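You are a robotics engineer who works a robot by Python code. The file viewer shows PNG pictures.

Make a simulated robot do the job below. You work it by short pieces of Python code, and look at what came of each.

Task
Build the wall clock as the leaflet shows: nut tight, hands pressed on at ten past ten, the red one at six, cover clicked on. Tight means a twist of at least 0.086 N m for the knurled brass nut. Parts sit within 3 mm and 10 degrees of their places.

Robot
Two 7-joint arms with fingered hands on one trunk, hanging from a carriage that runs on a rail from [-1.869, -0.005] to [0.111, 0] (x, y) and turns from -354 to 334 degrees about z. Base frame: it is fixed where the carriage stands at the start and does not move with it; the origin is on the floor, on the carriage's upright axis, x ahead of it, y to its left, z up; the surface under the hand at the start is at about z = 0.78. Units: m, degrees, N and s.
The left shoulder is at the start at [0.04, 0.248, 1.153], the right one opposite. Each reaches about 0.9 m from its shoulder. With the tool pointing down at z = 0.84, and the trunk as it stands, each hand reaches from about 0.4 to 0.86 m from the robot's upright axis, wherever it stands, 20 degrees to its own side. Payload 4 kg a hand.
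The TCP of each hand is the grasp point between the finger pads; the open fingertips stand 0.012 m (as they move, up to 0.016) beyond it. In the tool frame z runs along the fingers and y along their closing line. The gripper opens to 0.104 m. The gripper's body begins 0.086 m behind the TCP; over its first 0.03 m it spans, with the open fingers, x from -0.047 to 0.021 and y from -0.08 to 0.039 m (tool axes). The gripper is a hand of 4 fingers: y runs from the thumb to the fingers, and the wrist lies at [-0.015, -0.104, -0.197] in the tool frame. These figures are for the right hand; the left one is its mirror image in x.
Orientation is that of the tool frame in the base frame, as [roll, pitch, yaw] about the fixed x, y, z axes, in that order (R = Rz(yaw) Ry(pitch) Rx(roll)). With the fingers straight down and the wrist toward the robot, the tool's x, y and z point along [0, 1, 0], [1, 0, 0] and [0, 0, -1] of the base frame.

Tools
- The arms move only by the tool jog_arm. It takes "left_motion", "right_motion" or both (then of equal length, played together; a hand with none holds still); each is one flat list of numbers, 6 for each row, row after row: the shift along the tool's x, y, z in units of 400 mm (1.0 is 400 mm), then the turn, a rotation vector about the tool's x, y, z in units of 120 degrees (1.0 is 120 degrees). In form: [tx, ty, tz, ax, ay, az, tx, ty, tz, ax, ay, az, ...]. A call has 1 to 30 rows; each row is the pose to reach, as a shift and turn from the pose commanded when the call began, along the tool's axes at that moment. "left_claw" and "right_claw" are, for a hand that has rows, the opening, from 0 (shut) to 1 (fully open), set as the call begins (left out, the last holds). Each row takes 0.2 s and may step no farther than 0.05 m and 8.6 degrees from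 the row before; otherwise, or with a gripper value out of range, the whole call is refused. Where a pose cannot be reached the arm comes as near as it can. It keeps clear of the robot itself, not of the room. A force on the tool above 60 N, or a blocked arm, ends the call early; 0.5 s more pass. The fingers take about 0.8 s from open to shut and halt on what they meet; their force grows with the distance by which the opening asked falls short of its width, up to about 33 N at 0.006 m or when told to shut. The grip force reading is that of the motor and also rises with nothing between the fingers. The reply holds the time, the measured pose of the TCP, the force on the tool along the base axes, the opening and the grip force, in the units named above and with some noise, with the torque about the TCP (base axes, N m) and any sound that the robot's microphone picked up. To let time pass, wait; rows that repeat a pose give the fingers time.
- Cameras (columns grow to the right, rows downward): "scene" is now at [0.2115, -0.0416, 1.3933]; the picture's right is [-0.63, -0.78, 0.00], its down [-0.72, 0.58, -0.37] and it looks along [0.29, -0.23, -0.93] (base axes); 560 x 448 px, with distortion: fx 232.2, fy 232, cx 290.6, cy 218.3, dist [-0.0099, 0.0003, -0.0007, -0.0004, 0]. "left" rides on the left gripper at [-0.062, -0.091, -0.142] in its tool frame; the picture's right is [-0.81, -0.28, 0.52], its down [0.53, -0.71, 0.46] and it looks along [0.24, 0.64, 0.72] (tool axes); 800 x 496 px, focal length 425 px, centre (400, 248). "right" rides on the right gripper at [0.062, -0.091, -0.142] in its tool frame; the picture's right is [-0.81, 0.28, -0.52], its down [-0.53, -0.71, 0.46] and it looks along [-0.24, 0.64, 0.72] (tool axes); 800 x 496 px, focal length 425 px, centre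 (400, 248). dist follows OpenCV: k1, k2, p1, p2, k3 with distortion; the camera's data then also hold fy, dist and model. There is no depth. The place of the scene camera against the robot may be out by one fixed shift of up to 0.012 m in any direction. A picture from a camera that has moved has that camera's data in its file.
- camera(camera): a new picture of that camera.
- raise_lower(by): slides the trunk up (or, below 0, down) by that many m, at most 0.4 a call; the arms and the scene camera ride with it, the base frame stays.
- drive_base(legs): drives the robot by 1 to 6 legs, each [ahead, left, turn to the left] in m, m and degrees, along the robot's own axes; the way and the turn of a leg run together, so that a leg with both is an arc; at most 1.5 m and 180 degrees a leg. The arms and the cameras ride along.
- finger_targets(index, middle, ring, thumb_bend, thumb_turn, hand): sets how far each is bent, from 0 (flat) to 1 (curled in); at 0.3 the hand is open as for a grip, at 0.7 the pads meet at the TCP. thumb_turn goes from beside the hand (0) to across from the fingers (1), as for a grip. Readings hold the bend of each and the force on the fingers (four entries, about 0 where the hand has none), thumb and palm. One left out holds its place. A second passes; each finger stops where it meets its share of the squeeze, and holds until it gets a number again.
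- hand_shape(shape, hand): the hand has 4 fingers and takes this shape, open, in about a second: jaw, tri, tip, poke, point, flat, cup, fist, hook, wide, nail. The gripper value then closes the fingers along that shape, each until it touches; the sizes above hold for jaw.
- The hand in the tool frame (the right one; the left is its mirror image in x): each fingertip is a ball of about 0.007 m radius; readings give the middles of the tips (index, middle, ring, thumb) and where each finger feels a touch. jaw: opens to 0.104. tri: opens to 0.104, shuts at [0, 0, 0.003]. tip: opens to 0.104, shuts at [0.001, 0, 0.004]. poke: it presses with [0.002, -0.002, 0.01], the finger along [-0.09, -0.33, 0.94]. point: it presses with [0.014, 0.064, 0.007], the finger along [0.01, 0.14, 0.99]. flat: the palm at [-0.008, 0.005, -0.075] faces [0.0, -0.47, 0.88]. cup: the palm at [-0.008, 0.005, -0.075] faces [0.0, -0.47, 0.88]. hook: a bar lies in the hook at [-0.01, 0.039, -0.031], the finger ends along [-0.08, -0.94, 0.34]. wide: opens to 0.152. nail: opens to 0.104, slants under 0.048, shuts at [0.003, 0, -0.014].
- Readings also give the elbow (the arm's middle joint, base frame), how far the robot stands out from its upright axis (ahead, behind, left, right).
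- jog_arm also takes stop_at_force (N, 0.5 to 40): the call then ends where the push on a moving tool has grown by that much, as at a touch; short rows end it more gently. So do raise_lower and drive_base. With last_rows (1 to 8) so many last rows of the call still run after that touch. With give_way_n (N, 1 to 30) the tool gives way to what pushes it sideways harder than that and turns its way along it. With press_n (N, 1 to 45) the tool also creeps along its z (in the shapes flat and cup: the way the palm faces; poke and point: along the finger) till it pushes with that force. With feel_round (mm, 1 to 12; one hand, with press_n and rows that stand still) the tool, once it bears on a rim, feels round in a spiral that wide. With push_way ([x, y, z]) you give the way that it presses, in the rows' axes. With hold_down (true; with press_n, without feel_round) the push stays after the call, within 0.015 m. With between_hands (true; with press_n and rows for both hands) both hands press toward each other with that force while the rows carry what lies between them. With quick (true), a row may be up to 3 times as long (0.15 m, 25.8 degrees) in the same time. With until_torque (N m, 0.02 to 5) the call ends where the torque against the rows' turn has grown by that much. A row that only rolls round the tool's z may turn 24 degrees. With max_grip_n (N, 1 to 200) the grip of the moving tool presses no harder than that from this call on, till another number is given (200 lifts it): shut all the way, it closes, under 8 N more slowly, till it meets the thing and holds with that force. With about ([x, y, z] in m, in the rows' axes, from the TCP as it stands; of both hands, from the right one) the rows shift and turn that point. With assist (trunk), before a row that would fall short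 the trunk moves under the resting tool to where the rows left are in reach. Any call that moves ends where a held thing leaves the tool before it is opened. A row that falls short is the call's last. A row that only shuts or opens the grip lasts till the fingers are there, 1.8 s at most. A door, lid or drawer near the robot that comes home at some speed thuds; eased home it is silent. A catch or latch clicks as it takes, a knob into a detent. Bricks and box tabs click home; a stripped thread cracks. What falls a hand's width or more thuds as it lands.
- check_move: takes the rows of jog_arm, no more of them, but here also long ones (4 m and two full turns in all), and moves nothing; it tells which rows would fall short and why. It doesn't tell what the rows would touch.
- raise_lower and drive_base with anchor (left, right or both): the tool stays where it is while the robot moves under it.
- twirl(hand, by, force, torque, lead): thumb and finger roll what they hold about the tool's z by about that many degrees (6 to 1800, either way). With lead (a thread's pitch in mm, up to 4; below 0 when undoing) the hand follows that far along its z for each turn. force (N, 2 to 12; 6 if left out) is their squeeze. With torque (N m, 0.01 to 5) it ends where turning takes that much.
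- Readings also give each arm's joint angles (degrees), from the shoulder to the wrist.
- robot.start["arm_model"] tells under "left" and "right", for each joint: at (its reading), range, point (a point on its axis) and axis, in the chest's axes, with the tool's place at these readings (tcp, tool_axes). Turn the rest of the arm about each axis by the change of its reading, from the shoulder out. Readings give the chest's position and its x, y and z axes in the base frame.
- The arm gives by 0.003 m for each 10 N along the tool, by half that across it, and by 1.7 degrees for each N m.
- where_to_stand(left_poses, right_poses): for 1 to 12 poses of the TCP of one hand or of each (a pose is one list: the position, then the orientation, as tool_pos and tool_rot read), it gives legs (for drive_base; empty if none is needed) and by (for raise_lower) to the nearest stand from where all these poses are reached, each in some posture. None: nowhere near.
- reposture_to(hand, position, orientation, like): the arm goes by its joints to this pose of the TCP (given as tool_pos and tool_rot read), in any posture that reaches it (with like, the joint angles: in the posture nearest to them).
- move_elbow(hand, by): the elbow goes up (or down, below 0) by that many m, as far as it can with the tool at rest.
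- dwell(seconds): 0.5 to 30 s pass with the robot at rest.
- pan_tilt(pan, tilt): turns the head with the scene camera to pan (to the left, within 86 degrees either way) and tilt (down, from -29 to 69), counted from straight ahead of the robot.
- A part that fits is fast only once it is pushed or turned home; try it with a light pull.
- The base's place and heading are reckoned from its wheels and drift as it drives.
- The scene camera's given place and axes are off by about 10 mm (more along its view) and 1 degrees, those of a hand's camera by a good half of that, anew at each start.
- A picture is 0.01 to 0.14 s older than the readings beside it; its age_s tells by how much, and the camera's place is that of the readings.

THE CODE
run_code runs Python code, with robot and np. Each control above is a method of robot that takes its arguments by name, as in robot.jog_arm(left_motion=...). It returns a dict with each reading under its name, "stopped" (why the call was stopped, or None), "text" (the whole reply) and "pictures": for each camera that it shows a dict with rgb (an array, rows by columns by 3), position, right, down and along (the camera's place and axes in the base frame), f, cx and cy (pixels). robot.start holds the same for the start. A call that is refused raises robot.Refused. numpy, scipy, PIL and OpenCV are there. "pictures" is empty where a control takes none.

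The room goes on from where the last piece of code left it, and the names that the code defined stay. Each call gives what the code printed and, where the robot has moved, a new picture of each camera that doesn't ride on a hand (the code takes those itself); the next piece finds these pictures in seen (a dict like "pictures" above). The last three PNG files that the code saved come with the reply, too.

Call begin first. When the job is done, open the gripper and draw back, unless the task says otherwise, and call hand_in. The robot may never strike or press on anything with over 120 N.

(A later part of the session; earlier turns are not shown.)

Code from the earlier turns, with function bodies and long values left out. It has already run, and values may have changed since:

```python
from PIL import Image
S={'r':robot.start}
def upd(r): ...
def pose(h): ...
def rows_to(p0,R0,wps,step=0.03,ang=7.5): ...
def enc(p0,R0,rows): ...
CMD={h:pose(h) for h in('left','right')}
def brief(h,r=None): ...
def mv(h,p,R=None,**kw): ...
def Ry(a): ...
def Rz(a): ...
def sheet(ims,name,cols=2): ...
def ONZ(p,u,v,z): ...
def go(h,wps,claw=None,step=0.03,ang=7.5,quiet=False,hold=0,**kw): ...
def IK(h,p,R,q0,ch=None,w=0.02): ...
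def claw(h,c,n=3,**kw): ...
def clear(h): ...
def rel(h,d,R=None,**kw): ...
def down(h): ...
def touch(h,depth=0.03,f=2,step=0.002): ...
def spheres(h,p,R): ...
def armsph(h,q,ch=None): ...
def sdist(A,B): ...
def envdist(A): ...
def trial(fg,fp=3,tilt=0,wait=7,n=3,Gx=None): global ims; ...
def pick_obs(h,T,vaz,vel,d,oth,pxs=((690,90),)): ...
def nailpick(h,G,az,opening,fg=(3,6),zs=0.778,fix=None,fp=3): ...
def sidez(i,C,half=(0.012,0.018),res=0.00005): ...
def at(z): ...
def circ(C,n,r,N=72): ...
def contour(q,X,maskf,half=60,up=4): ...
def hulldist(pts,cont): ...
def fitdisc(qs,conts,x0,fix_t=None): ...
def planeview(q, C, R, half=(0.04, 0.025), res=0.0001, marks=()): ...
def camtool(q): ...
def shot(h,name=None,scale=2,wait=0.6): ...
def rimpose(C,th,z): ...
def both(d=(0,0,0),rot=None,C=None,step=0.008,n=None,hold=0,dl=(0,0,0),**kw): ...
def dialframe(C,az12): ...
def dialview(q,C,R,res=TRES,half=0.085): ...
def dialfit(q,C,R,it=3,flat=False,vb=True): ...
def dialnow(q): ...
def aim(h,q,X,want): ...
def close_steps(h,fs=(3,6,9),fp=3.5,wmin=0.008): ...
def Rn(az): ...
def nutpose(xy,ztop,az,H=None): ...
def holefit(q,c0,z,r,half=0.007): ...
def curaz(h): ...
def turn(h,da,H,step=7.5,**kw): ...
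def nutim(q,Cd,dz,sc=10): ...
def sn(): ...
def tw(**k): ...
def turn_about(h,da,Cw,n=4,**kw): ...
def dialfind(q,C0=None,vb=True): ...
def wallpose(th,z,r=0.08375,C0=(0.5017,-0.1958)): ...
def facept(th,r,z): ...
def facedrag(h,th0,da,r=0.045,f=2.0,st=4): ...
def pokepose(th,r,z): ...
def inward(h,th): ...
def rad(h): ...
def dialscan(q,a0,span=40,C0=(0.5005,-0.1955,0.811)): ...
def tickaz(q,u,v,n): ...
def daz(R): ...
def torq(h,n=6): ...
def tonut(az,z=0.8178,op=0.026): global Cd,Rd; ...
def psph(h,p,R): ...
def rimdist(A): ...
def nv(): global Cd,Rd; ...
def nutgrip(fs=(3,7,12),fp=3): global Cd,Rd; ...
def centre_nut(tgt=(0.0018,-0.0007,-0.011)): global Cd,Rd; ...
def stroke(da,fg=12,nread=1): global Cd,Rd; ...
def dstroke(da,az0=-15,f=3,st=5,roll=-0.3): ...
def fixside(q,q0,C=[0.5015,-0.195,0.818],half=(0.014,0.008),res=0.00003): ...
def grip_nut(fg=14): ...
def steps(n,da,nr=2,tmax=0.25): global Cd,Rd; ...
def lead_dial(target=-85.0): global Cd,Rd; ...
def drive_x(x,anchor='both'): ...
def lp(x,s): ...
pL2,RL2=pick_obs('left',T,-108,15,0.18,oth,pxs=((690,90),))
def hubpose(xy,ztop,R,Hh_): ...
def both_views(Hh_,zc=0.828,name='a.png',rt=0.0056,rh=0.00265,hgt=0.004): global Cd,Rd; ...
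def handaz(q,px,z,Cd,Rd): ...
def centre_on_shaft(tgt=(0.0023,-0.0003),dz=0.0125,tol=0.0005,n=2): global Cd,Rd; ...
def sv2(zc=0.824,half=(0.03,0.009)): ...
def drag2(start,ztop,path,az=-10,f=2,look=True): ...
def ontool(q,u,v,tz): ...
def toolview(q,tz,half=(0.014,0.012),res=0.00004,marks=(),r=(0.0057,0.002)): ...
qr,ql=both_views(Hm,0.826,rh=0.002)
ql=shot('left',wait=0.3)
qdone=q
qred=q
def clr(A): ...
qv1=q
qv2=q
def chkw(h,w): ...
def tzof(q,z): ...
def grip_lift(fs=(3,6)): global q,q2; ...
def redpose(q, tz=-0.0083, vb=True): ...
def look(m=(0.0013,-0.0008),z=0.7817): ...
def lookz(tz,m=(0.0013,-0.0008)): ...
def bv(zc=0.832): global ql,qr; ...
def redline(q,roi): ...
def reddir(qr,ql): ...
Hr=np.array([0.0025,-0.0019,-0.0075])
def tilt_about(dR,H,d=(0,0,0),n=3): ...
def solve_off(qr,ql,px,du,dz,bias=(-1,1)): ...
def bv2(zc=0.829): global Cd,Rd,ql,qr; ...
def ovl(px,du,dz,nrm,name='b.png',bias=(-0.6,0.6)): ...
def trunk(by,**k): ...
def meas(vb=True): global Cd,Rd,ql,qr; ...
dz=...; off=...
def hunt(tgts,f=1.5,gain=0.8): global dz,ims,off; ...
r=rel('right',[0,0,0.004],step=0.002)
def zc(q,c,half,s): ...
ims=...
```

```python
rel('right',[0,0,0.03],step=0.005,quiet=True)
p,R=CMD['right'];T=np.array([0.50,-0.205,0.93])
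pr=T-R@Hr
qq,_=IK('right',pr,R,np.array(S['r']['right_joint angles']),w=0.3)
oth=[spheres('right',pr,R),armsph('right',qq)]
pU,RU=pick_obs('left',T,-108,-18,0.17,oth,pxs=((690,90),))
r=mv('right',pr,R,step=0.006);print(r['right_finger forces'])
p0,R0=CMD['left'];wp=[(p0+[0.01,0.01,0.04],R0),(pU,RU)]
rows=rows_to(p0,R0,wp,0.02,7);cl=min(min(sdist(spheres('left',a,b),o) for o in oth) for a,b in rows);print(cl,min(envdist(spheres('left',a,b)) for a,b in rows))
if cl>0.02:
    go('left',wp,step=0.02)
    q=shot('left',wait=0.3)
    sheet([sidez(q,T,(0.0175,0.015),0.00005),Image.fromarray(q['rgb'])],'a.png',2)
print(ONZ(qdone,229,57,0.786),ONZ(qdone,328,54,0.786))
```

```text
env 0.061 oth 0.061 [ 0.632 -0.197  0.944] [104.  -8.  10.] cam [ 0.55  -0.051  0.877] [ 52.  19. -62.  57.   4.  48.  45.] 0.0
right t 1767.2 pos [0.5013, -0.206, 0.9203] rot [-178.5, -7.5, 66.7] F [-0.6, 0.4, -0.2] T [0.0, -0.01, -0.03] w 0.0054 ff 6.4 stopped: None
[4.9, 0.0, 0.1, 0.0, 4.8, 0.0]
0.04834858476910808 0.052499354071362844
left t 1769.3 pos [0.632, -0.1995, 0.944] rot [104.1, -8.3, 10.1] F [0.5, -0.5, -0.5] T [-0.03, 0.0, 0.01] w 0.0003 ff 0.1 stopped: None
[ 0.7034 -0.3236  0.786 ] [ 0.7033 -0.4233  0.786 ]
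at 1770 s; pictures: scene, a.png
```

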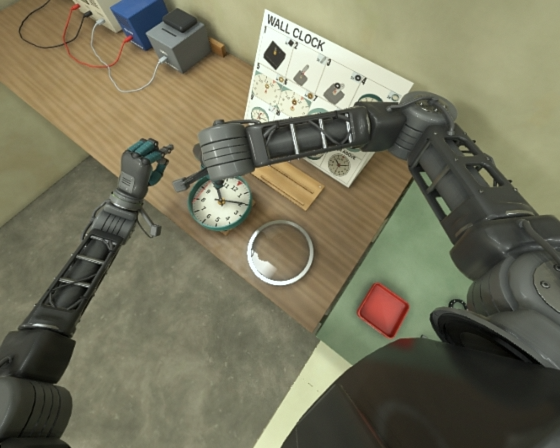

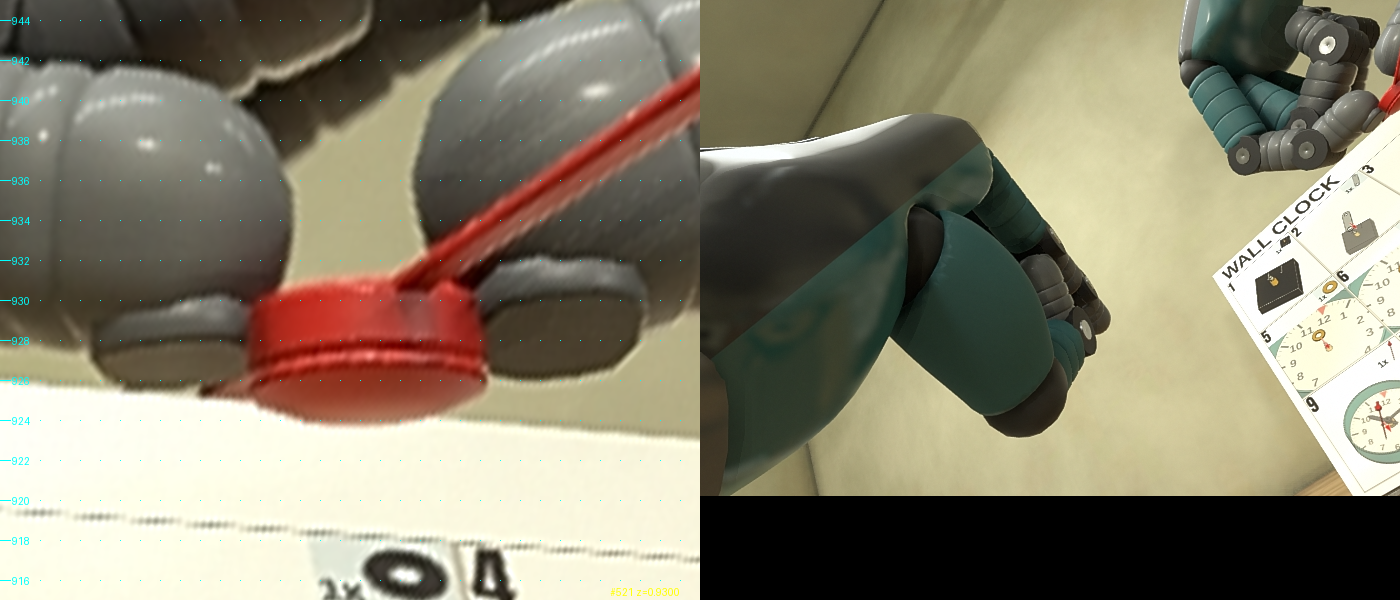

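```python
go('left',[(np.array([0.66,-0.05,0.97]),RU),(np.array([0.58,0.10,0.97]),RL2)],step=0.025)
drive_x(0.09,anchor=None)
p,R=CMD['right']
R2=Rz(88)@R;C0=p+R@Hr;C1=np.array([0.73,-0.225,0.83])
w=[]
Cm=np.array([0.72,-0.225,0.88])
for k in range(1,5): w.append((C0+(Cm-C0)*k/4-R@Hr,R))
for k in range(1,19):
    Rk=Rz(88*k/18)@R;w.append((Cm+(C1-Cm)*k/18-Rk@Hr,Rk))
chkw('right',w)
r=go('right',w,step=0.008,ang=5);clear('right');print(r['right_finger forces'])
q,b=lookz(-0.0075,(0.0025,-0.0019))
sheet([b,Image.fromarray(q['rgb'])],'a.png',2)
```

```text
left t 1773.1 pos [0.5832, 0.0974, 0.9716] rot [136.5, -18.8, 2.5] F [1.0, -0.8, 0.6] T [-0.02, 0.01, 0.01] w 0.0003 ff 0.1 stopped: None
[0.0903, -0.0015, -13.7] None
left t 1774.6 pos [0.6827, 0.0979, 0.9716] rot [136.4, -18.9, 2.3] F [0.3, 0.9, 0.4] T [0.04, 0.02, -0.07] w 0.0003 ff 0.1 stopped: None
right t 1774.6 pos [0.6017, -0.2064, 0.9198] rot [-178.4, -7.5, 66.6] F [0.3, -0.1, -0.8] T [-0.02, 0.01, 0.0] w 0.0054 ff 5.9 stopped: None
every row is in reach
right fingertips at the last pose, as now bent (base frame): [[0.734, -0.216, 0.836], [0.745, -0.232, 0.879], [0.76, -0.241, 0.885], [0.726, -0.235, 0.838]]
right t 1783.0 pos [0.7308, -0.2236, 0.8236] rot [-178.4, -7.6, 154.7] F [0.3, 0.0, -1.1] T [-0.05, 0.02, 0.03] w 0.0048 ff 5.2 stopped: None
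right q [73.1, 5.2, -63.6, 25.1, 96.2, -74.9, -65.1] elbow [ 0.376 -0.327  1.067] leaflet dist 0.258 min z 1.020
[4.1, 0.1, 0.1, 0.1, 4.0, 0.0]
ptr angle in tool -27.4 y@4mm -2.5 xmax 69.0 n 2486
at 1784 s; pictures: scene, a.png
```

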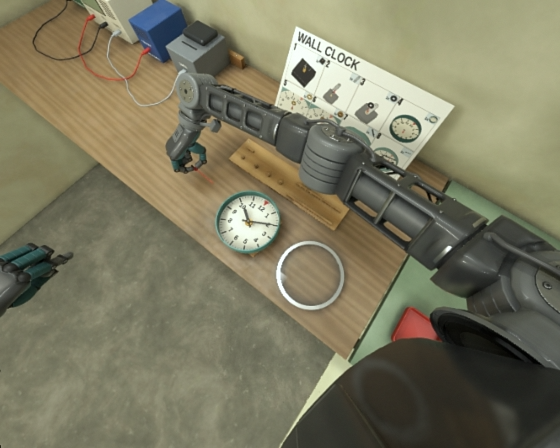

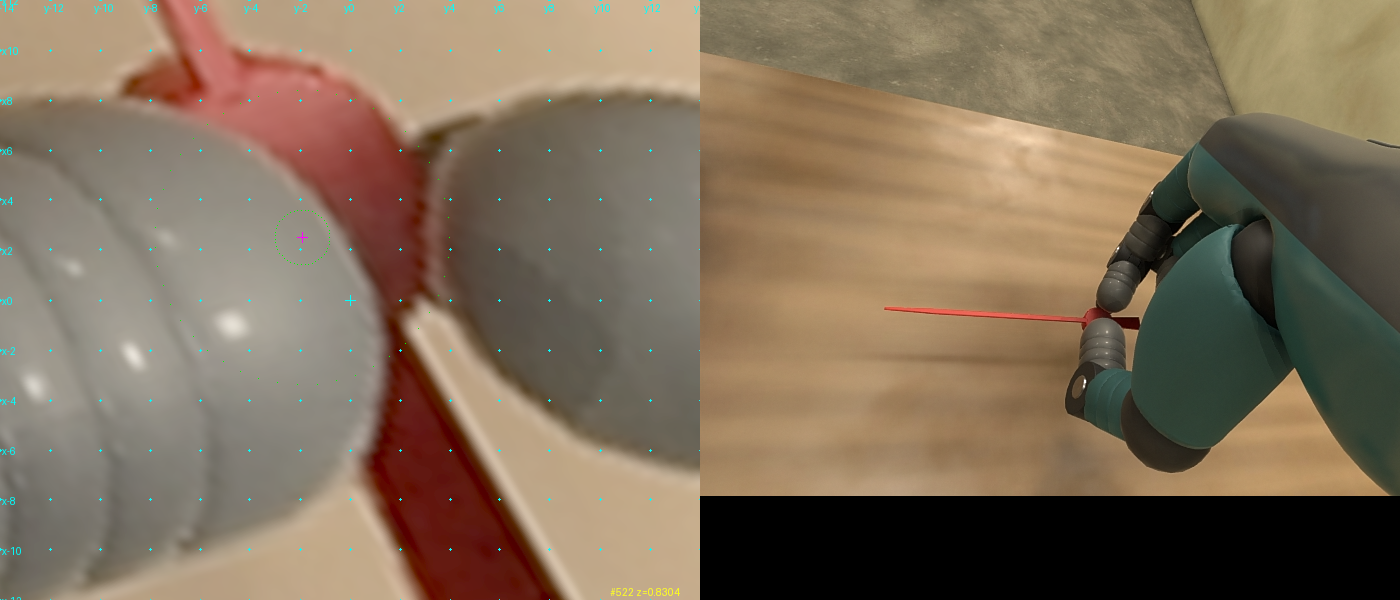

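```python
p,R=CMD['right']
r=mv('right',np.array([0.69,-0.235,0.789])-R@Hr,R,step=0.008)
r=touch('right',0.012,1.3,0.0015)
r=claw('right',0.13,4)
rel('right',[0,0,0.008],step=0.003,quiet=True)
p,R=CMD['right'];C=p+R@Hr
Rg=Rn(93);r=mv('right',C-Rg@Hr,Rg,hold=1);clear('right')
q,a=look(z=0.7829)
sheet([a,Image.fromarray(q['rgb'])],'a.png',2)
```

```text
right t 1785.6 pos [0.6897, -0.2341, 0.782] rot [-178.4, -7.6, 154.5] F [-0.8, -0.8, -0.2] T [0.02, 0.03, 0.01] w 0.0046 ff 3.4 stopped: None
  !! ["stopped in row 6 (right hand): the force on the tool changed by as much as was asked; the commanded pose now lies on the row's line, as far along as the tool got"]
right t 1787.3 pos [0.6907, -0.232, 0.7774] rot [-178.4, -7.6, 154.5] F [-0.6, 0.7, 0.0] T [0.02, 0.0, 0.02] w 0.0046 ff 3.0 stopped: True
right t 1791.6 pos [0.6906, -0.2332, 0.7863] rot [178.4, 0.1, -177.0] F [0.2, 0.0, -0.7] T [-0.02, -0.03, 0.01] w 0.014 ff 0.0 stopped: None
right q [68.6, 8.6, -63.8, 29.9, 99.1, -82.9, -93.5] elbow [ 0.363 -0.343  1.042] leaflet dist 0.225 min z 0.980
tz 0.0023 ptr angle in tool 0.3 y@4mm -1.8 xmax 76.0 n 3222
at 1792 s; pictures: scene, a.png
```

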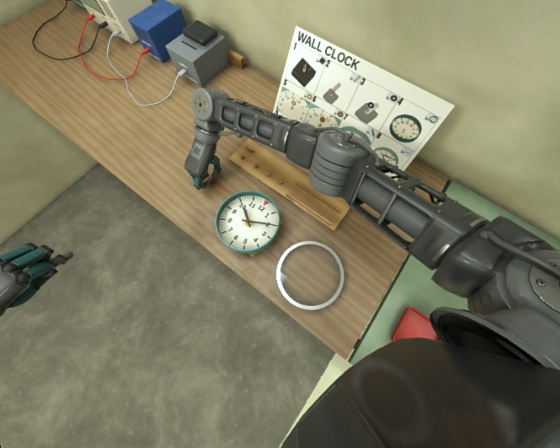

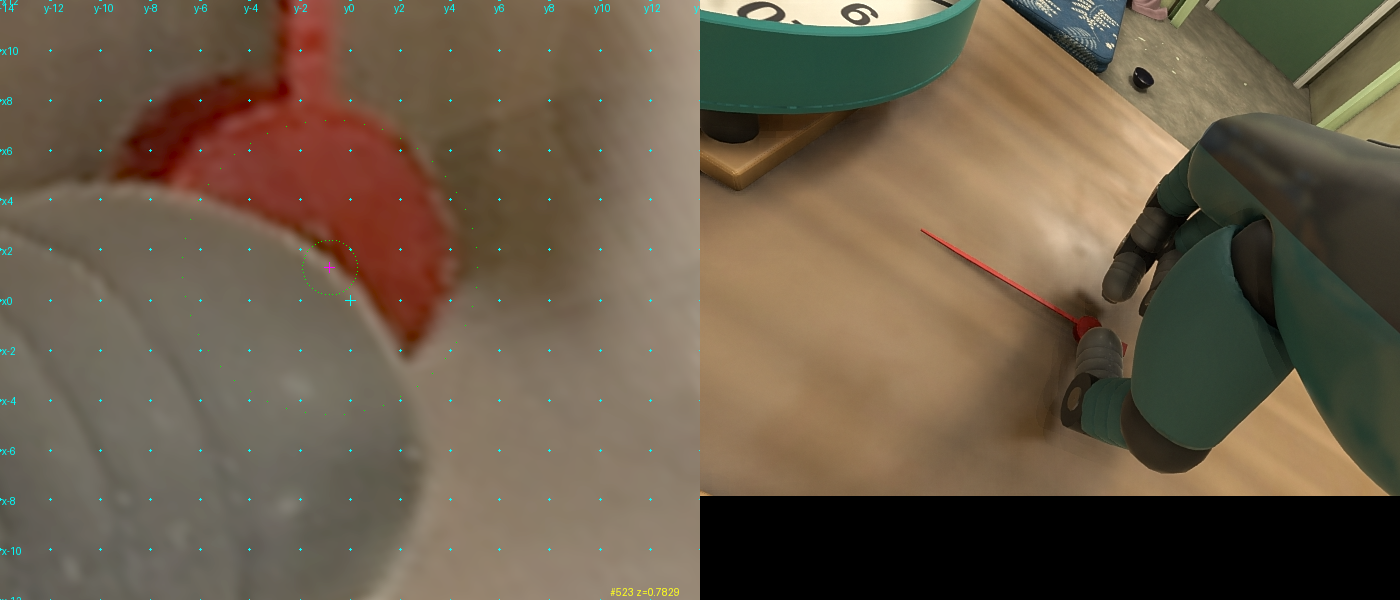

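```python
HP=np.array([0.002,-0.0015,-0.005])   # pivot (between the nails) in the tool
def Rt(az,beta): return Rn(az)@Ry(-beta)
def flip_hub(al,y=-0.338,xe=0.7034):
    a=np.radians(al)
    if al<=90: return np.array([xe,y,0.7817])+0.0755*np.array([np.cos(a),0,np.sin(a)])
    return np.array([xe,y,0.786])+0.0712*np.array([np.cos(a),0,np.sin(a)])
print('pegs',[ONZ(qdone,*x,0.80).round(3) for x in ((291,80),(329,137),(366,189))],'short rail',ONZ(qdone,316,65,0.793).round(3))
qq=np.array(S['r']['right_joint angles'])
tests=[('lift',np.array([0.72,-0.28,0.86]),Rt(90,25)),('a55',flip_hub(55)+[0.008,0,0],Rt(90,55)),('a90',flip_hub(90),Rt(90,55)),('a140',flip_hub(140),Rt(90,55)),('mid',np.array([0.69,-0.27,0.86]),Rt(110,50)),('rel',np.array([0.68,-0.23,0.803]),Rt(130,48))]
for nm,C,R in tests:
    p=C-R@HP;qq,e=IK('right',p,R,qq,w=0.3);A=spheres('right',p,R)
    print(nm,qq.round(0),round(e,1),'env %.3f arm %.3f'%(envdist(A),envdist(armsph('right',qq))))
chkw('right',[(C-R@HP,R) for nm,C,R in tests])
R=Rn(-48);qq,e=IK('right',np.array([0.68,-0.23,0.775]),R,np.array([69,21,-81,80,35,-100,100.]),w=0.3);print(qq.round(0),e)
```

```text
pegs [array([ 0.664, -0.35 ,  0.8  ]), array([ 0.608, -0.348,  0.8  ]), array([ 0.559, -0.348,  0.8  ])] short rail [ 0.684 -0.392  0.793]
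lift [ 61.  27. -53.  62.  92. -68. -92.] 0.0 env 0.063 arm 0.111
a55 [  42.   25.  -29.   66.   88.  -54. -124.] 0.0 env 0.040 arm 0.076
a90 [  34.   33.  -27.   82.   87.  -53. -116.] 0.0 env 0.053 arm 0.051
a140 [  23.   37.  -23.   92.   86.  -51. -116.] 0.0 env 0.028 arm 0.052
mid [  43.   29.  -35.   74.   96.  -69. -126.] 0.0 env 0.060 arm 0.068
rel [  51.   20.  -43.   53.  103.  -83. -147.] 0.1 env 0.016 arm 0.100
every row is in reach
right fingertips at the last pose, as now bent (base frame): [[0.664, -0.224, 0.807], [0.664, -0.25, 0.838], [0.67, -0.25, 0.855], [0.683, -0.248, 0.807]]
[ 68.  19. -87.  78.  32. -87.  99.] 0.022919298359602425
at 1792 s; pictures: scene
```

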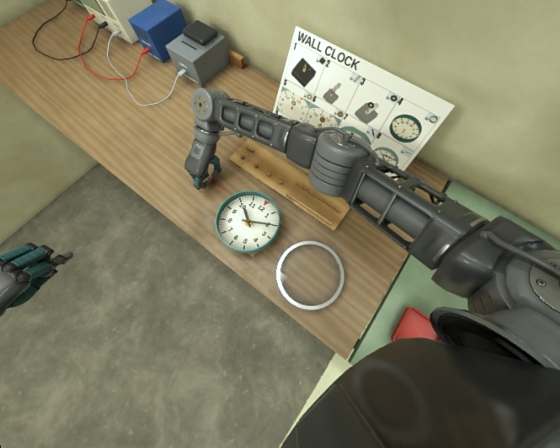

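```python
turn('right',5,np.array([0.0019,-0.0017,0]),quiet=True)
rel('right',[0,0,-0.006],step=0.003,quiet=True)
q,a=look(m=(0.0018,-0.0014),z=0.7829)
def seat(up=0.0023):
    r=touch('right',0.014,1.5,0.002)
    r=go('right',[CMD['right']],hold=4,press_n=2)
    r=rel('right',[0,0,up],hold=2)
seat()
qb,b=lookz(-0.0075,(0.0018,-0.0014))
sheet([a,b],'a.png',2)
```

```text
tz -0.0031 ptr angle in tool 5.1 y@4mm -1.0 xmax 74.2 n 3178
  !! ['right hand out of reach, approached as far as the arm can: row 5 (row 5: the arm is stretched; short by 0.004 m and 0.0 degrees)', "stopped in row 6 (right hand): the force on the tool changed by as much as was asked; the commanded pose now lies on the row's line, as far along as the tool got"]
right t 1795.9 pos [0.6885, -0.2329, 0.7734] rot [178.5, 0.0, -171.8] F [-0.2, 0.3, 0.3] T [0.01, -0.02, -0.02] w 0.0139 ff 0.0 stopped: True
right t 1797.2 pos [0.6887, -0.2327, 0.773] rot [178.5, 0.1, -171.9] F [-0.4, -0.3, 1.0] T [-0.02, 0.03, -0.01] w 0.0138 ff 0.1 stopped: None
right t 1798.0 pos [0.6883, -0.233, 0.7734] rot [178.5, -0.1, -171.8] F [-0.5, 0.4, -0.3] T [-0.01, 0.0, -0.01] w 0.013 ff 0.1 stopped: None
ptr angle in tool 4.9 y@4mm 0.6 xmax 73.0 n 3077
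at 1798 s; pictures: scene, a.png
```

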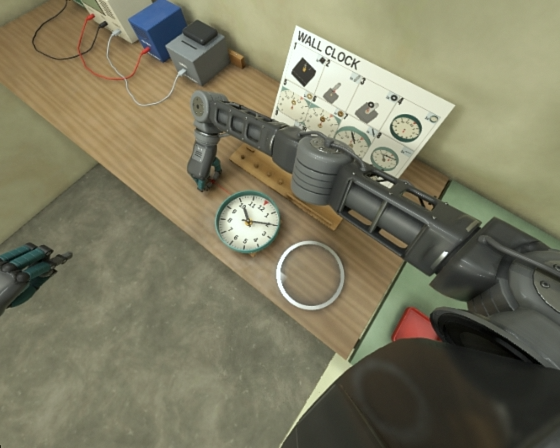

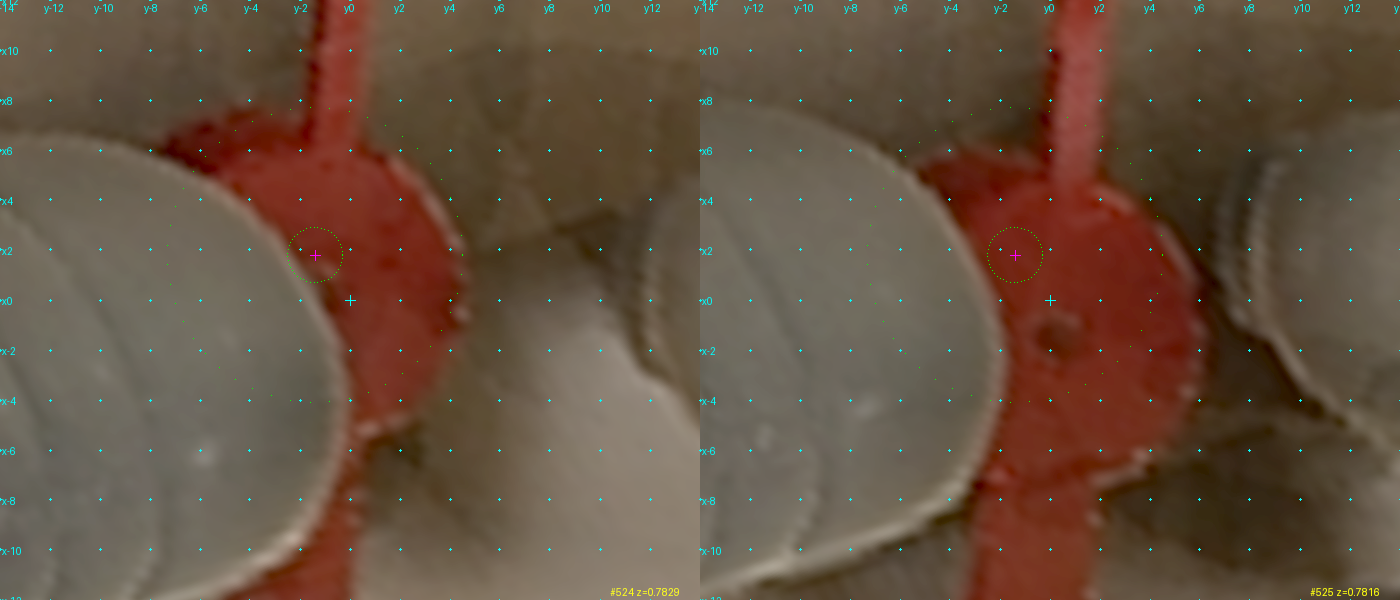

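```python
rel('right',[0,0,0.008],step=0.003,quiet=True)
def trunkA(by):
    r=upd(robot.raise_lower(by=by,anchor='both'))
    for h in('left','right'):CMD[h]=pose(h)
    print(r['stopped'],r['chest position']);brief('right',r)
trunkA(-0.06);drive_x(0.108);clear('right')
CMD['right']=pose('right');p,R=CMD['right']
mv('right',np.array([p[0],p[1],0.7785]),Rn(98),quiet=True,hold=1)
q,a=look(m=(0.0018,-0.0014),z=0.7829);a.save('a.png')
```

```text
None [0.0898, 0.0006, 1.0877]
right t 1800.9 pos [0.6892, -0.2331, 0.7835] rot [178.5, 0.0, -171.8] F [-0.1, 0.1, -0.4] T [-0.01, 0.0, -0.03] w 0.013 ff 0.1 stopped: None
[0.1052, 0.0005, -13.5] None
left t 1802.4 pos [0.6814, 0.0977, 0.9716] rot [136.4, -18.8, 2.4] F [0.3, 0.0, -0.1] T [-0.03, -0.05, -0.01] w 0.0003 ff 0.1 stopped: None
right t 1802.4 pos [0.6889, -0.2326, 0.783] rot [178.5, 0.0, -171.8] F [0.1, 0.1, 0.2] T [-0.01, 0.01, 0.0] w 0.013 ff 0.0 stopped: None
right q [69.7, 15.7, -63.3, 45.4, 100.2, -88.2, -87.3] elbow [ 0.366 -0.382  0.99 ] leaflet dist 0.197 min z 0.977
tz -0.0044 ptr angle in tool 5.1 y@4mm -0.7 xmax 73.0 n 3022
at 1803 s; pictures: scene, a.png
```

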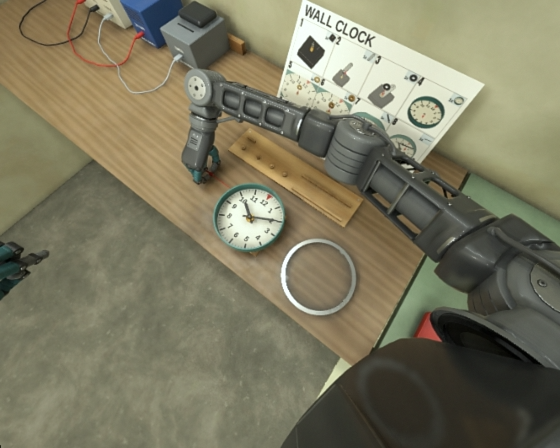

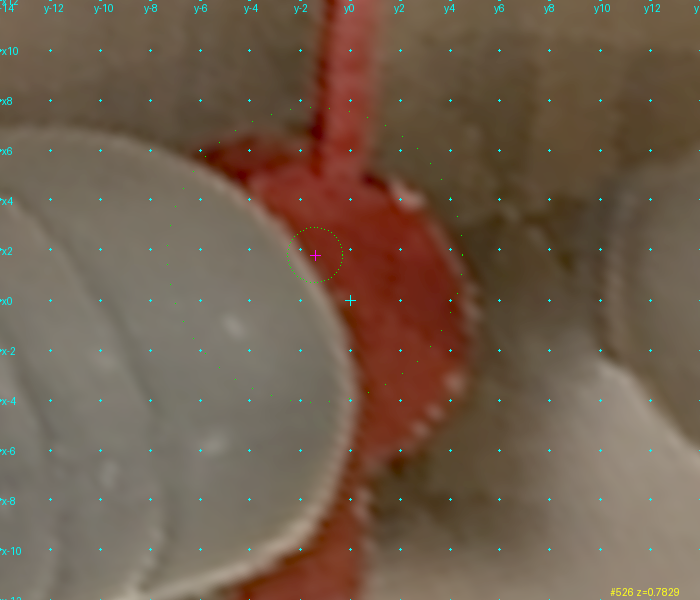

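```python
def shift(dx,dy,**k):
    d=CMD['right'][1]@np.array([dx,dy,0])*1e-3;d[2]=0
    return rel('right',d,step=0.002,hold=1,quiet=True,**k)
shift(-2.7,0.4)
r=touch('right',0.014,1.5,0.002)
r=go('right',[CMD['right']],hold=4,press_n=2)
qa,a=lookz(-0.0095,(0.0018,-0.0014))
r=rel('right',[0,0,0.0023],hold=2)
qb,b=lookz(-0.0075,(0.0018,-0.0014))
sheet([a,b],'a.png',2)
```

```text
!! ["stopped in row 5 (right hand): the force on the tool changed by as much as was asked; the commanded pose now lies on the row's line, as far along as the tool got"]
right t 1805.5 pos [0.69, -0.2337, 0.7731] rot [178.5, 0.0, -171.8] F [-0.3, 0.0, 0.4] T [-0.02, 0.01, -0.01] w 0.0141 ff 0.1 stopped: True
right t 1806.7 pos [0.6903, -0.2334, 0.7727] rot [178.5, 0.0, -171.8] F [0.3, 1.1, 2.9] T [0.03, 0.02, -0.03] w 0.0139 ff 0.0 stopped: None
ptr angle in tool 4.9 y@4mm 0.0 xmax 76.2 n 3170
right t 1808.0 pos [0.6897, -0.2333, 0.7733] rot [178.5, 0.0, -171.8] F [0.5, 0.5, 0.7] T [0.03, -0.04, 0.0] w 0.014 ff 0.1 stopped: None
ptr angle in tool 5.0 y@4mm 0.6 xmax 76.2 n 3203
at 1809 s; pictures: scene, a.png
```

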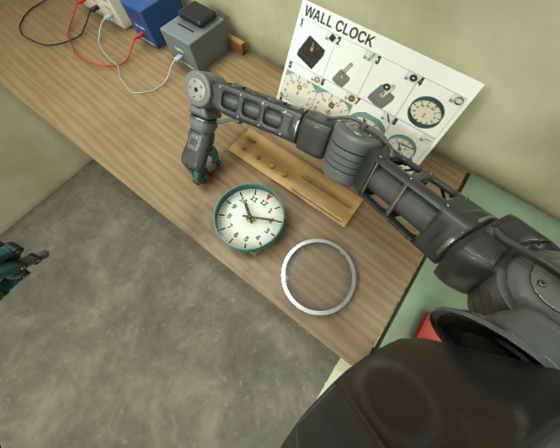

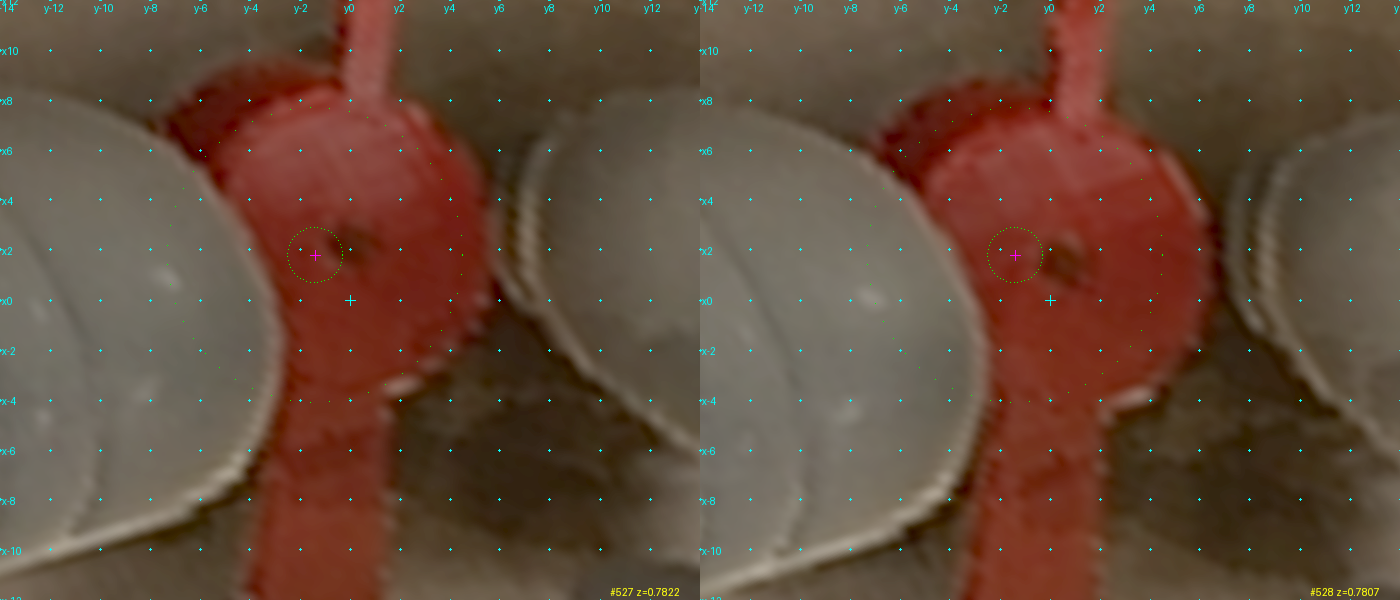

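```python
r=rel('right',[0,0,0.0014],hold=2)
qb,b=lookz(-0.0075,(0.0018,-0.0014))
b.save('a.png')
```

```text
right t 1809.2 pos [0.6916, -0.2339, 0.7753] rot [178.5, 0.0, -171.8] F [-0.1, -1.6, -0.2] T [0.01, 0.02, 0.03] w 0.0139 ff 0.1 stopped: None
ptr angle in tool 5.0 y@4mm -0.7 xmax 75.8 n 3201
at 1810 s; pictures: scene, a.png
```

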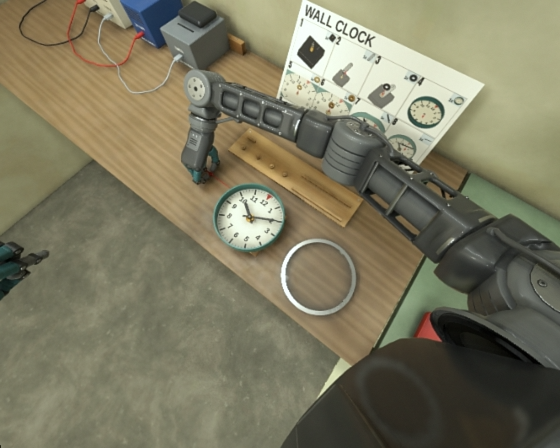

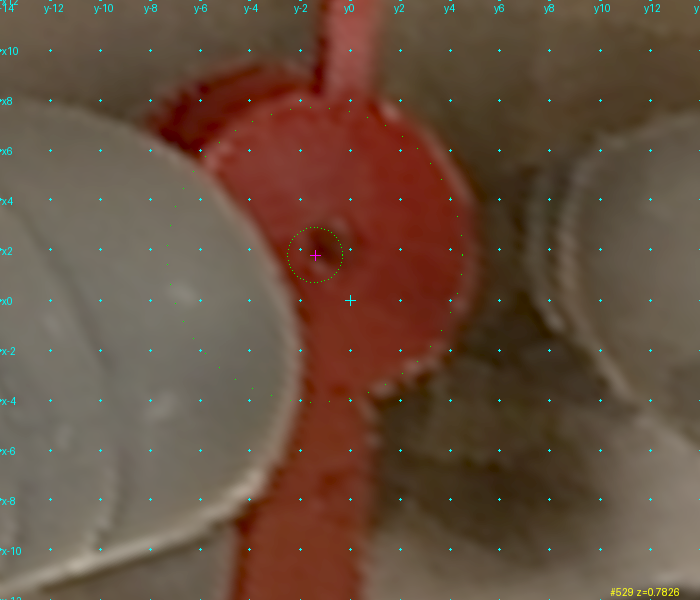

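```python
def grip2():
    global qa,qb
    for f in (3,6):
        r=claw('right',0.0,8,max_grip_n=f);print('w',r['right_grip_width'],r['right_finger forces'],r['right_mean force'])
    qa,a=lookz(-0.007,(0.0018,-0.0014))
    for k in range(3): r=rel('right',[0,0,0.003],step=0.002,quiet=True)
    r=upd(robot.dwell(seconds=2));print(r['right_grip_width'],r['right_finger forces'])
    qb,b=lookz(-0.007,(0.0018,-0.0014))
    sheet([a,b],'a.png',2)
grip2()
oth=[spheres('right',C-R@HP,R) for nm,C,R in tests[:4]]
for vaz in (-90,-75,-60):
    pick_obs('left',[0.705,-0.338,0.82],vaz,8,0.30,oth,pxs=((600,130),(690,120)))
```

```text
w 0.0061 [2.9, 0.0, 0.0, 0.0, 2.5, 0.0] [0.04, 0.09, 0.48]
w 0.0061 [2.9, 0.0, 0.1, 0.0, 2.5, 0.0] [-0.14, 0.36, 0.8]
ptr angle in tool 10.0 y@4mm -1.6 xmax 75.6 n 3184
0.006 [2.7, 0.0, 0.1, 0.0, 2.5, 0.0]
ptr angle in tool 10.1 y@4mm -1.8 xmax 75.6 n 3028
env 0.068 oth 0.067 [ 0.822 -0.176  0.879] [126. -20.  21.] cam [ 0.705 -0.041  0.862] [ 59.  24. -63.  64. -24.  23.  63.] 0.0
env 0.062 oth 0.062 [ 0.628 -0.203  0.958] [-21. -66. 156.] cam [ 0.628 -0.051  0.862] [ 38.  30. -55. 104. -36.  15. -24.] 0.0
env 0.029 oth 0.031 [ 0.72  -0.153  0.839] [136. -10.  43.] cam [ 0.556 -0.081  0.862] [ 37.  29. -54. 102.  -3. -30.  40.] 0.0
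at 1819 s; pictures: scene, a.png
```

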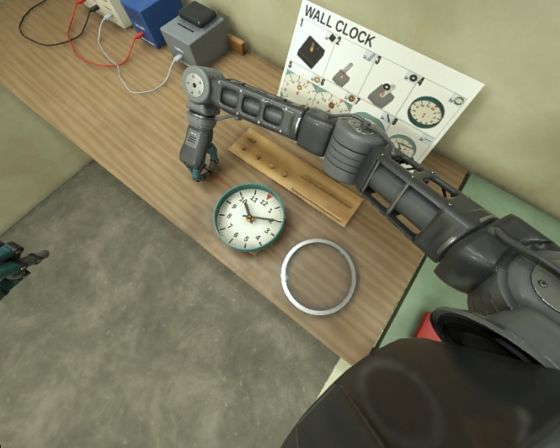

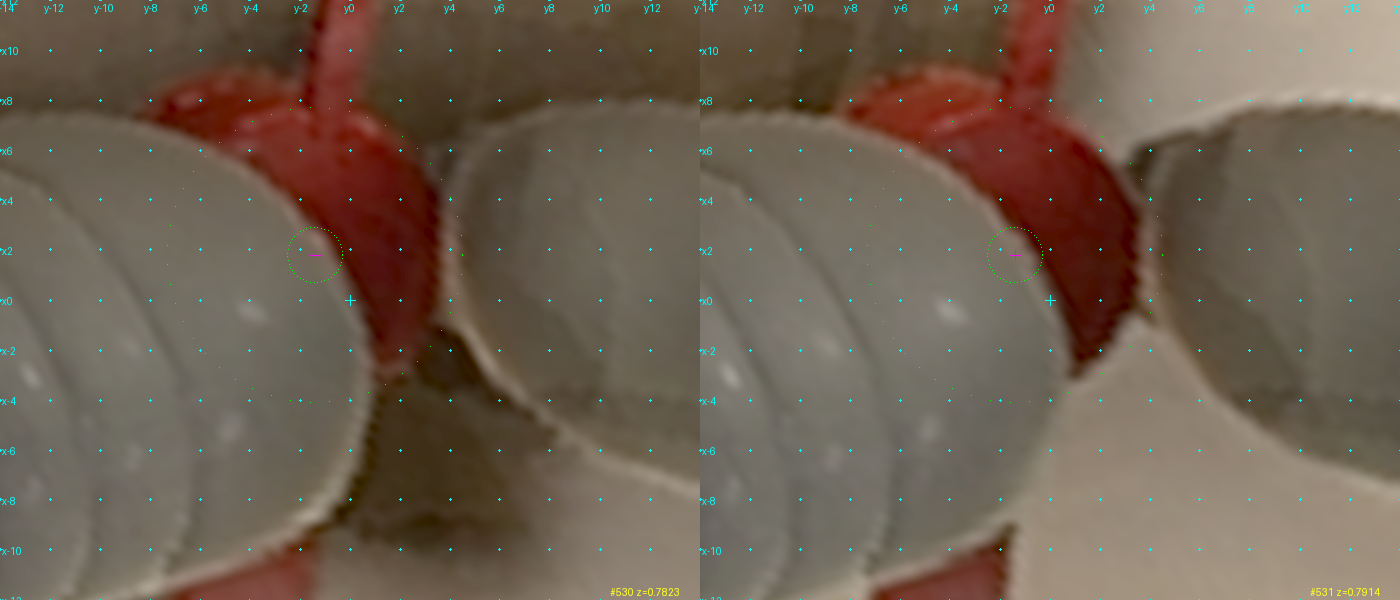

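```python
rel('right',[0,0,-0.0085],step=0.002,quiet=True,hold=1)
r=claw('right',0.13,4)
turn('right',-10,np.array([0.0018,-0.0014,-0.007]),step=4,quiet=True)
r=go('right',[CMD['right']],hold=5,press_n=2,quiet=False)
qa,a=lookz(-0.0095,(0.0018,-0.0014))
r=rel('right',[0,0,0.0033],hold=2)
qb,b=lookz(-0.0075,(0.0018,-0.0014))
sheet([a,b],'a.png',2)
```

```text
right t 1824.4 pos [0.692, -0.232, 0.7733] rot [177.9, 0.1, 177.9] F [-0.1, -0.6, 2.9] T [-0.04, -0.02, 0.03] w 0.0142 ff 0.2 stopped: None
ptr angle in tool -3.1 y@4mm -1.0 xmax 77.0 n 3249
right t 1825.7 pos [0.6909, -0.2316, 0.7743] rot [177.9, 0.1, 177.9] F [0.1, 0.9, -0.2] T [0.02, -0.02, 0.02] w 0.0135 ff 0.1 stopped: None
ptr angle in tool -2.8 y@4mm -1.0 xmax 76.6 n 3093
at 1826 s; pictures: scene, a.png
```

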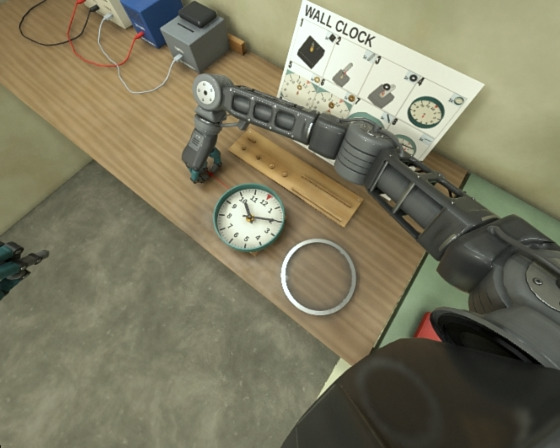

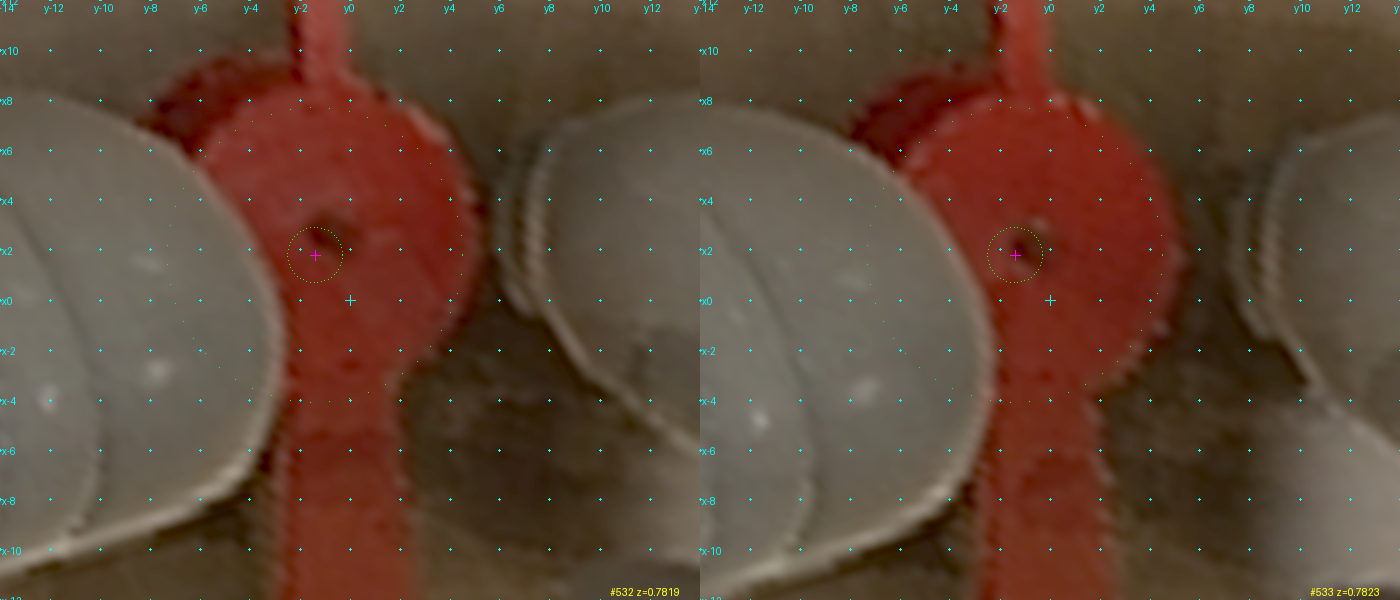

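```python
grip2()
```

```text
w 0.0063 [2.5, 0.0, 0.1, 0.0, 2.3, 0.0] [-0.17, 0.29, 1.21]
w 0.0058 [6.0, 0.0, 0.1, 0.0, 5.1, 0.1] [0.46, 0.25, 2.44]
ptr angle in tool -5.8 y@4mm -1.6 xmax 79.0 n 3360
0.0062 [5.4, 0.0, 0.0, 0.1, 5.4, 0.1]
ptr angle in tool -2.0 y@4mm -2.3 xmax 79.0 n 3222
at 1835 s; pictures: scene, a.png
```

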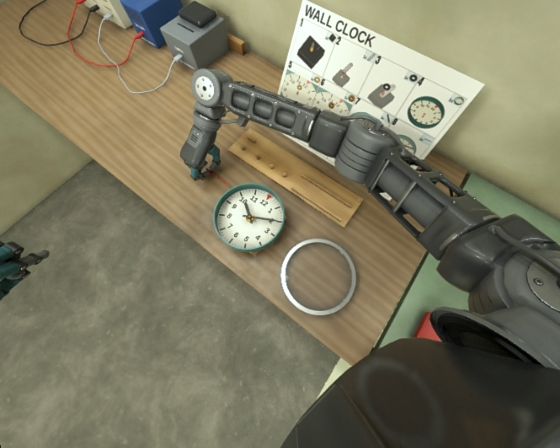

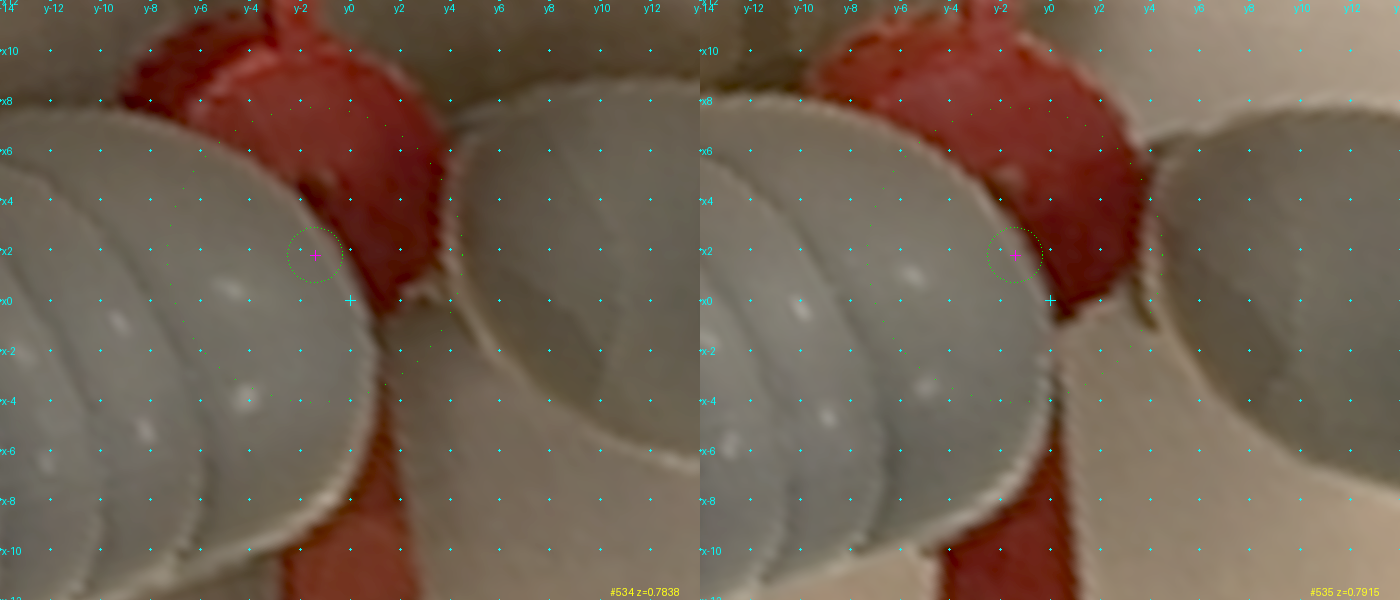

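```python
rel('right',[0,0,-0.0085],step=0.002,quiet=True,hold=1)
r=claw('right',0.13,4)
shift(3.6,-0.6)
r=go('right',[CMD['right']],hold=5,press_n=2,quiet=False)
qa,a=lookz(-0.0095,(0.0012,-0.0014))
r=rel('right',[0,0,0.0036],hold=2)
qb,b=lookz(-0.0075,(0.0012,-0.0014))
sheet([a,b],'a.png',2)
```

```text
right t 1840.4 pos [0.6867, -0.2338, 0.7725] rot [177.9, 0.1, 177.9] F [-0.9, 0.2, 4.6] T [-0.03, 0.03, 0.0] w 0.0134 ff 0.1 stopped: None
ptr angle in tool -4.4 y@4mm -0.5 xmax 75.4 n 3132
right t 1842.0 pos [0.6869, -0.2333, 0.7732] rot [177.9, 0.1, 177.8] F [-0.3, -0.9, -0.3] T [0.01, 0.0, -0.01] w 0.0136 ff 0.0 stopped: None
ptr angle in tool -4.4 y@4mm -0.3 xmax 75.6 n 3210
at 1843 s; pictures: scene, a.png
```

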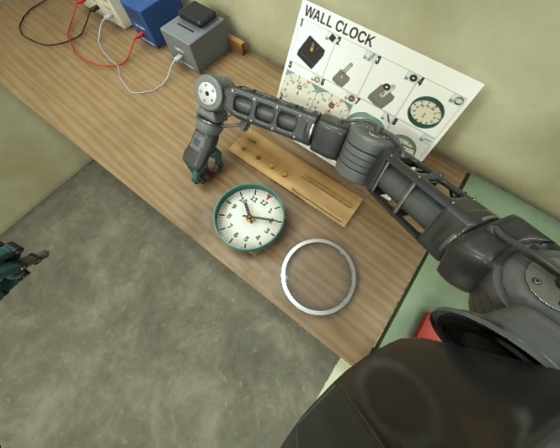

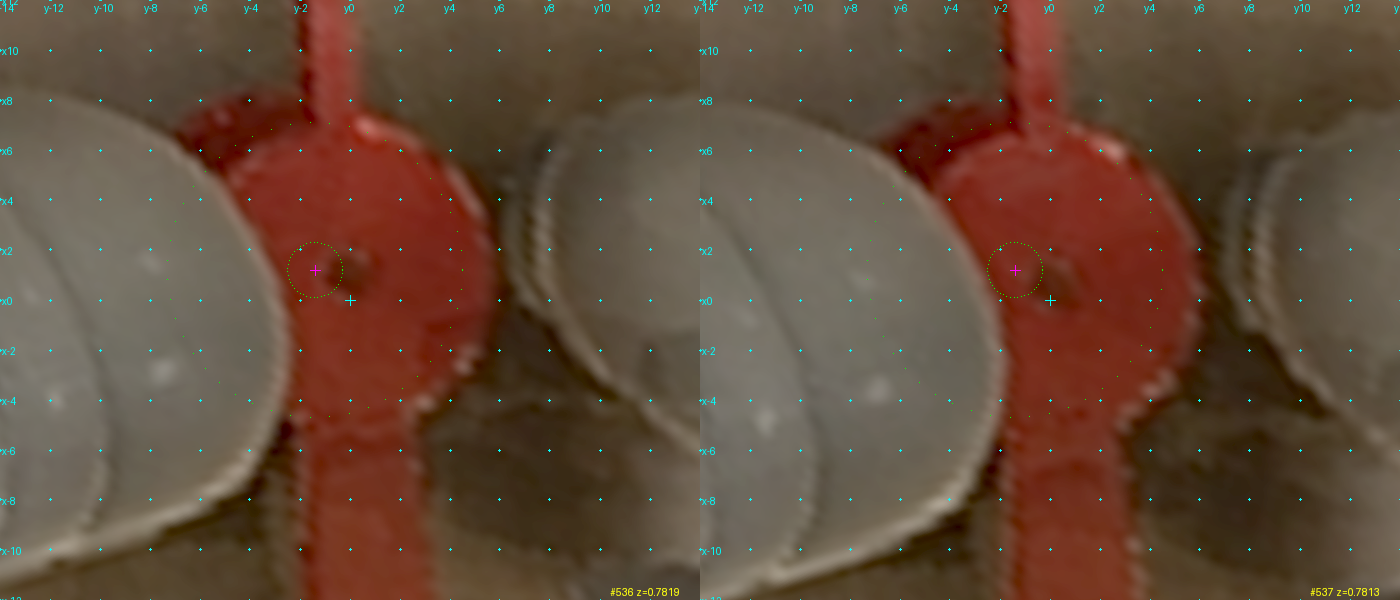

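```python
r=rel('right',[0,0,0.0007],hold=2)
qb,b=lookz(-0.0075,(0.0012,-0.0014));b.save('b.png')
grip2()
```

```text
right t 1843.2 pos [0.6872, -0.2331, 0.7747] rot [177.9, 0.1, 177.9] F [-0.5, -0.7, -0.6] T [-0.01, -0.02, 0.03] w 0.0137 ff 0.1 stopped: None
ptr angle in tool -4.4 y@4mm -0.9 xmax 75.4 n 3156
w 0.008 [2.0, 0.0, 0.1, 0.1, 2.1, 0.0] [-0.18, 0.08, 0.48]
w 0.008 [2.0, 0.0, 0.0, 0.0, 2.1, 0.1] [-0.28, -0.17, 0.63]
ptr angle in tool -3.8 y@4mm -1.7 xmax 75.6 n 3129
0.0079 [1.8, 0.0, 0.0, 0.0, 1.8, 0.0]
ptr angle in tool -4.5 y@4mm -1.8 xmax 75.4 n 3024
at 1853 s; pictures: scene, b.png, a.png
```

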